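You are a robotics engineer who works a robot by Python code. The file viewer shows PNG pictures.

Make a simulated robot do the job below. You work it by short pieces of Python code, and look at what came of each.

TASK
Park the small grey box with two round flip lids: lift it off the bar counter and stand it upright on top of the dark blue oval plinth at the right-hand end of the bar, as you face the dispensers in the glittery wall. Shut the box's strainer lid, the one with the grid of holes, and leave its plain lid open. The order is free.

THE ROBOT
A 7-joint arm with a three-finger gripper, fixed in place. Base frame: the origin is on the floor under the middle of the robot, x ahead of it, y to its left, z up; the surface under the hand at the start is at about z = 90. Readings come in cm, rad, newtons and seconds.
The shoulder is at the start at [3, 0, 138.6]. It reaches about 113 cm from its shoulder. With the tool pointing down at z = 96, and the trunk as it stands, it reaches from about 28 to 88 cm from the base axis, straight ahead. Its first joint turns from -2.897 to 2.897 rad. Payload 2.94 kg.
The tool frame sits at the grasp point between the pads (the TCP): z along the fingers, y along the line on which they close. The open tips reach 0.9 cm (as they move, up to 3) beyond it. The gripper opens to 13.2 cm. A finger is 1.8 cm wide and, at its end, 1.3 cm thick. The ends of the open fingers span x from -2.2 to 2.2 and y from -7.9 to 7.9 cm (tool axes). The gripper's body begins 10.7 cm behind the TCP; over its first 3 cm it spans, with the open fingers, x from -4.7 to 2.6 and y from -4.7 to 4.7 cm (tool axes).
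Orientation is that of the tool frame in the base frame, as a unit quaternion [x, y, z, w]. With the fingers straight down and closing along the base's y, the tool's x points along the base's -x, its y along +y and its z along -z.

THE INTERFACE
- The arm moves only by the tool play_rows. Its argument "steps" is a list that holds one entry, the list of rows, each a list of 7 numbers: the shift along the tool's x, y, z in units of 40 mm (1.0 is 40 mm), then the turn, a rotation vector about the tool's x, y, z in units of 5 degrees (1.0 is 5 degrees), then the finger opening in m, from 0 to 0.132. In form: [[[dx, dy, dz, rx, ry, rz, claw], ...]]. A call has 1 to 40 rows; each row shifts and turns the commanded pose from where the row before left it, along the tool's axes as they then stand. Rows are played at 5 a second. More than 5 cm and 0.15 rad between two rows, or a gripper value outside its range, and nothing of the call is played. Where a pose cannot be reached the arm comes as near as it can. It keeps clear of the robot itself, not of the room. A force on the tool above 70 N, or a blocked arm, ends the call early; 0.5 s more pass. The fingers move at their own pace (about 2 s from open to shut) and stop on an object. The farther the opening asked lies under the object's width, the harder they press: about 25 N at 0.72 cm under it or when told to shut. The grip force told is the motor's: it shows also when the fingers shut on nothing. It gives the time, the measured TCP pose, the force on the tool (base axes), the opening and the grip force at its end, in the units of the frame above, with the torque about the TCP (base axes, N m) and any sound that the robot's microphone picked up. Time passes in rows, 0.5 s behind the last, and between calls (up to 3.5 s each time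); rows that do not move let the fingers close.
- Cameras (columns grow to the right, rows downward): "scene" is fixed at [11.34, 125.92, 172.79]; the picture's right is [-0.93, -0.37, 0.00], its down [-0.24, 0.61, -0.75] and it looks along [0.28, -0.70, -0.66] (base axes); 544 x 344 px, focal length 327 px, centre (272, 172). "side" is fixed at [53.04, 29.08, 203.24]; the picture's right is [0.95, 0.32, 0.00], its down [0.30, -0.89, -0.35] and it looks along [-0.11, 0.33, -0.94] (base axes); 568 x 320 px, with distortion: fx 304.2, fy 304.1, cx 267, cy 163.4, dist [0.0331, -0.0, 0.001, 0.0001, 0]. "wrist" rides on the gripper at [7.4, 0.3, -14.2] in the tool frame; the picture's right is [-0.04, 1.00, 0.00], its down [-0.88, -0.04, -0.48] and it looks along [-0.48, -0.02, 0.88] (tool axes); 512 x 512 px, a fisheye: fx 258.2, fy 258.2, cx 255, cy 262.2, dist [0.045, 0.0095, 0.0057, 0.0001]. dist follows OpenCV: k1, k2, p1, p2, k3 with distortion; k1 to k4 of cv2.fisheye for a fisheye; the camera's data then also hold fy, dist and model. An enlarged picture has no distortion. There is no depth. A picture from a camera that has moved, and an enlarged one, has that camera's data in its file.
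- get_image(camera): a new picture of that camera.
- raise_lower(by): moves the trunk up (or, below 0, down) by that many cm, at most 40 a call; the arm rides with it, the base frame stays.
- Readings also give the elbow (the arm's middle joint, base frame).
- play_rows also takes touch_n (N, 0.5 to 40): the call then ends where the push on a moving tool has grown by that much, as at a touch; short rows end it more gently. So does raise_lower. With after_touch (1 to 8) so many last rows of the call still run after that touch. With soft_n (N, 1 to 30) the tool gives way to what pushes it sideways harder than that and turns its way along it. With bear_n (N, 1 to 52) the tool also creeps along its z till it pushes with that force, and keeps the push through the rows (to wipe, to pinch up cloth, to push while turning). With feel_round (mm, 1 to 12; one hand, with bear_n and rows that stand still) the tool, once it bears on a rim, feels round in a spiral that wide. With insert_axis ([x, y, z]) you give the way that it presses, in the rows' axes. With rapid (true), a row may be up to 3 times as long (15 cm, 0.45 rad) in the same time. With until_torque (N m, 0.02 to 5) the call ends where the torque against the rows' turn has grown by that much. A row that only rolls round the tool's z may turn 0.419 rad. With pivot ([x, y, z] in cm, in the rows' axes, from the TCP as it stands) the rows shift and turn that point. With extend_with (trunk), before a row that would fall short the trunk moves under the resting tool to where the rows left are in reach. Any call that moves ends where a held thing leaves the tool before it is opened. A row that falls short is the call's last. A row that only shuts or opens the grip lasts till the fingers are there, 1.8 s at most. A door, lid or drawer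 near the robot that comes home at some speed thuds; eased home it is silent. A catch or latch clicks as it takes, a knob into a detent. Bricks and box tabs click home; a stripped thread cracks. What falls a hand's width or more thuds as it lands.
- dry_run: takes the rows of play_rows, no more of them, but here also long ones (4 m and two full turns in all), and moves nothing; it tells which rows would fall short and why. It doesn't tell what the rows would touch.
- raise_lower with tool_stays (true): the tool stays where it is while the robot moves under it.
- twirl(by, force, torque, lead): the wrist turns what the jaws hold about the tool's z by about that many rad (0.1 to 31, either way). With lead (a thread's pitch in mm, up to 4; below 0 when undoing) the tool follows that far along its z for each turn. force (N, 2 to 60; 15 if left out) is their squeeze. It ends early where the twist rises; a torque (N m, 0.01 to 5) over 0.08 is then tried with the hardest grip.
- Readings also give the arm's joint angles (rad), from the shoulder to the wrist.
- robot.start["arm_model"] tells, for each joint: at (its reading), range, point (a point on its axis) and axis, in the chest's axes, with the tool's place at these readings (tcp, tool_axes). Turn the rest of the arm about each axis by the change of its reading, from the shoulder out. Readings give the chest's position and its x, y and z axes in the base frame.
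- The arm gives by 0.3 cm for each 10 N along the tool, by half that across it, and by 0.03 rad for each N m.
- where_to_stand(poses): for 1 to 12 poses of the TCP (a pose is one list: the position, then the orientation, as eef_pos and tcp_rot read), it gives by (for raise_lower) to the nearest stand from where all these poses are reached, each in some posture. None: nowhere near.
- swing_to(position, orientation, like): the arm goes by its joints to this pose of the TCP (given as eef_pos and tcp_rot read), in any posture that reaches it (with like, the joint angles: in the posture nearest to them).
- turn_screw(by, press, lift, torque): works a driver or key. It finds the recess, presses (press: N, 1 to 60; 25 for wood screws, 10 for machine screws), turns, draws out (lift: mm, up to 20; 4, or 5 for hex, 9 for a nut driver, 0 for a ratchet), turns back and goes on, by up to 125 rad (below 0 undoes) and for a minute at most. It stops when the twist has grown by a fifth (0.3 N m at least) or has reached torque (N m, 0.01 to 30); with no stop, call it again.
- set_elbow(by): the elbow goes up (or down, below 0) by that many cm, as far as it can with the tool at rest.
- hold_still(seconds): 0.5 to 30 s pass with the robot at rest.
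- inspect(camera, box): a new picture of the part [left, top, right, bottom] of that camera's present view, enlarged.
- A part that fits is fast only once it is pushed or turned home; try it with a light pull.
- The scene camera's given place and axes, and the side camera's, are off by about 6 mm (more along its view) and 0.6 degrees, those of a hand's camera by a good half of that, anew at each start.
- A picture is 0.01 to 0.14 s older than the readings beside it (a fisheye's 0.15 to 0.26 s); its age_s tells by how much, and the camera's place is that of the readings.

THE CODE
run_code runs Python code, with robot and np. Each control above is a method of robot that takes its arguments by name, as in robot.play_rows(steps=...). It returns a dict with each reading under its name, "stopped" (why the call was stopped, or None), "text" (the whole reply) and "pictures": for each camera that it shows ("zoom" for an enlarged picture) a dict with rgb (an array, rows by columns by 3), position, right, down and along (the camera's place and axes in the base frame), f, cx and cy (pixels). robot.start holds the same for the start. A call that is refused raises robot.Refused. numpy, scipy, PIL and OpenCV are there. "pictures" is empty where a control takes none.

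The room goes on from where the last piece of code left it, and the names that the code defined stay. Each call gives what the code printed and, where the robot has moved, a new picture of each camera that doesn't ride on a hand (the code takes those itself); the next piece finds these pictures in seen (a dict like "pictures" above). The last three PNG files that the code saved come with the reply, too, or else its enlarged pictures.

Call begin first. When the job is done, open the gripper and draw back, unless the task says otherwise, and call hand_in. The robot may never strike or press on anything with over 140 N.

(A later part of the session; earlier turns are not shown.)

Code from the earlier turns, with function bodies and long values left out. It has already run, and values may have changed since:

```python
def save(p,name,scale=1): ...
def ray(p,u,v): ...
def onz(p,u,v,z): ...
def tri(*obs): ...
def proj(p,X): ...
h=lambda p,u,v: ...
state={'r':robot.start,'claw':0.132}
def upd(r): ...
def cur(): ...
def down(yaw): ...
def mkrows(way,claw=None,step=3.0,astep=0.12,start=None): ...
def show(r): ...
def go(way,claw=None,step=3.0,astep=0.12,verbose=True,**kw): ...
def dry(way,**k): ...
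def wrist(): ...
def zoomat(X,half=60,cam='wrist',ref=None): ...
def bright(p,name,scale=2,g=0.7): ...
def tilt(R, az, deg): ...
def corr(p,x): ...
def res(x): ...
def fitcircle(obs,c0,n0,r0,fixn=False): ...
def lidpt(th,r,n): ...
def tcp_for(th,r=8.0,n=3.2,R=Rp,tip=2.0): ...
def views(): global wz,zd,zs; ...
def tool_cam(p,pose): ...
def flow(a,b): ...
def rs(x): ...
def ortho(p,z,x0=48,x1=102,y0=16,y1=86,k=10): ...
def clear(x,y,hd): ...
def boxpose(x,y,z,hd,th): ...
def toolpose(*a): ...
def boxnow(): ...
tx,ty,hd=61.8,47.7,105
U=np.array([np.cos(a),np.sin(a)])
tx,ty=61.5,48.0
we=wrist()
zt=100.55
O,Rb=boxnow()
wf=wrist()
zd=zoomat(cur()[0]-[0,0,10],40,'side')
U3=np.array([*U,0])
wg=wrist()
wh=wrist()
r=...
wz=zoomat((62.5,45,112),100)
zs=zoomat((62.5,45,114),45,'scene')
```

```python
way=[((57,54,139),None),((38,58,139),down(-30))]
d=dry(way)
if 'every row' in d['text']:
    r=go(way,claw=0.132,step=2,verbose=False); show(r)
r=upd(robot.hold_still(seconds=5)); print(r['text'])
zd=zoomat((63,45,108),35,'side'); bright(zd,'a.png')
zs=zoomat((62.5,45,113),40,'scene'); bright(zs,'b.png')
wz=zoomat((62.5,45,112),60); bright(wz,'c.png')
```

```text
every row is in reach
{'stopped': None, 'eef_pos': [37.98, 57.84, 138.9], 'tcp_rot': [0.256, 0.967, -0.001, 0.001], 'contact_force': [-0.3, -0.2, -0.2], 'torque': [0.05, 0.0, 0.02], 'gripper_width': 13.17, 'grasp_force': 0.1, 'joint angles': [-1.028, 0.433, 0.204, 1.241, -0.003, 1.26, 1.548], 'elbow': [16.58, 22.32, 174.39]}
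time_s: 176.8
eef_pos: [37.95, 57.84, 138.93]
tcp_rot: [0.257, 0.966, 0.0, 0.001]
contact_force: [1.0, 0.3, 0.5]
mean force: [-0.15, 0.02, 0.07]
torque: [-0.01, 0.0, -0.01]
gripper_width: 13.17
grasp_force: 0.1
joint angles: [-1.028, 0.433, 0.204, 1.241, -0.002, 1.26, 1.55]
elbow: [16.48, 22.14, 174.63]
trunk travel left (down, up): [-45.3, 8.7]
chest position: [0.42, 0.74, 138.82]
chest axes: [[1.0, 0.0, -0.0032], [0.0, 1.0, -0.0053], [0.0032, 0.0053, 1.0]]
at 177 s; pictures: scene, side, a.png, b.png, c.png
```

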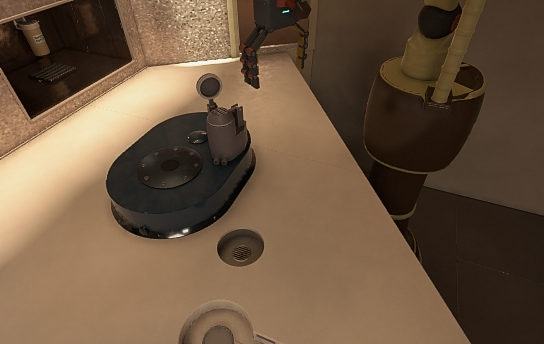

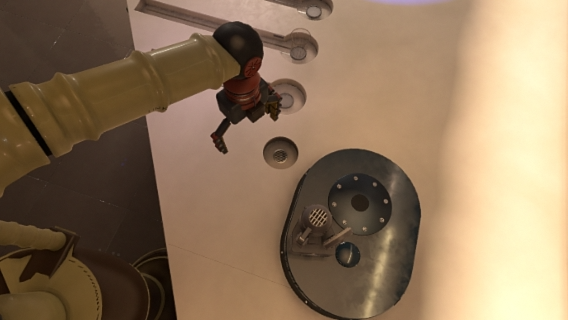

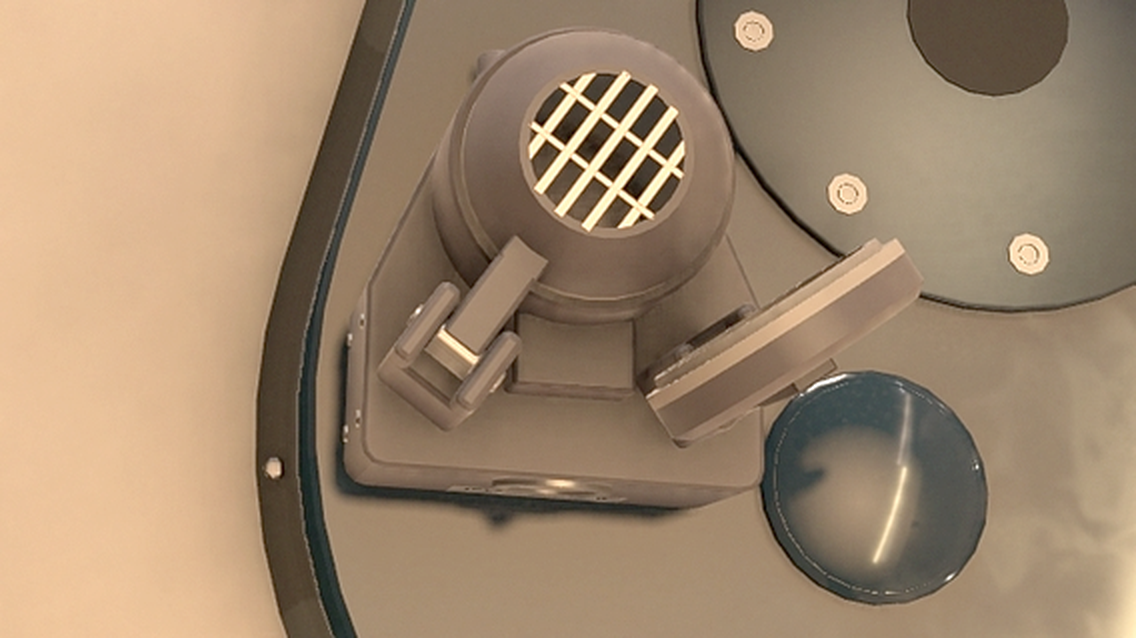

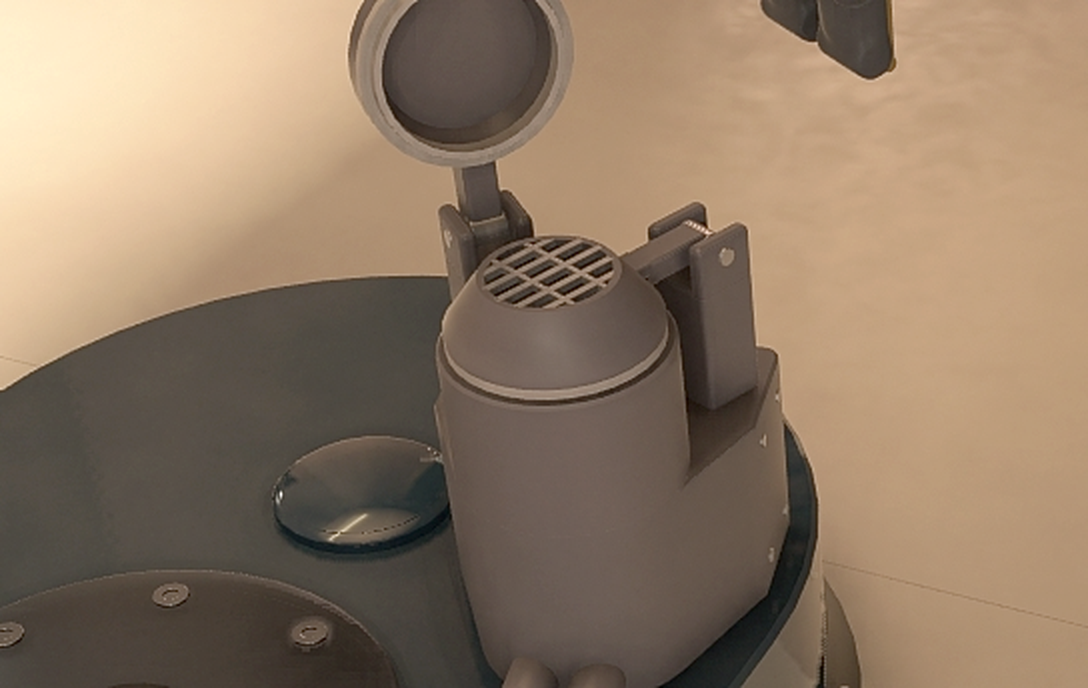

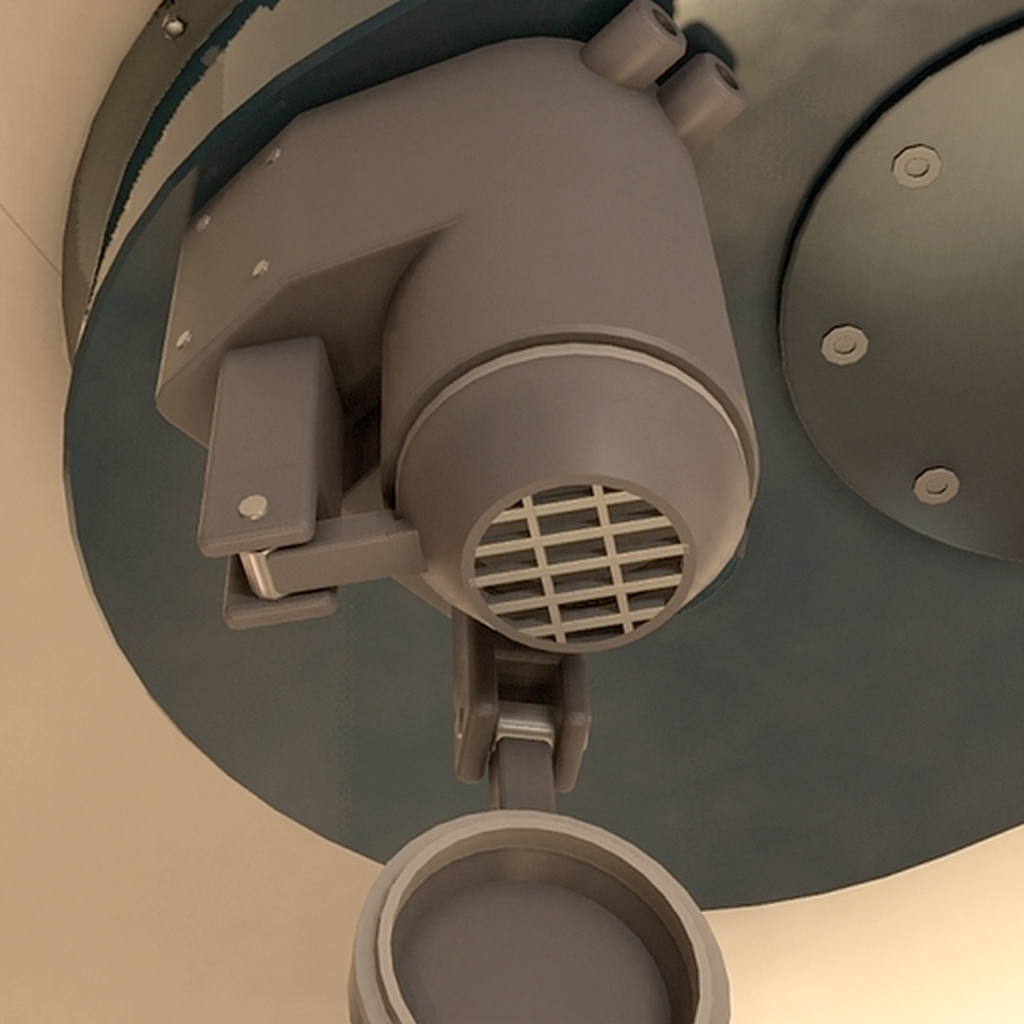

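Request:
hand_in()

```text
Handed in.
```

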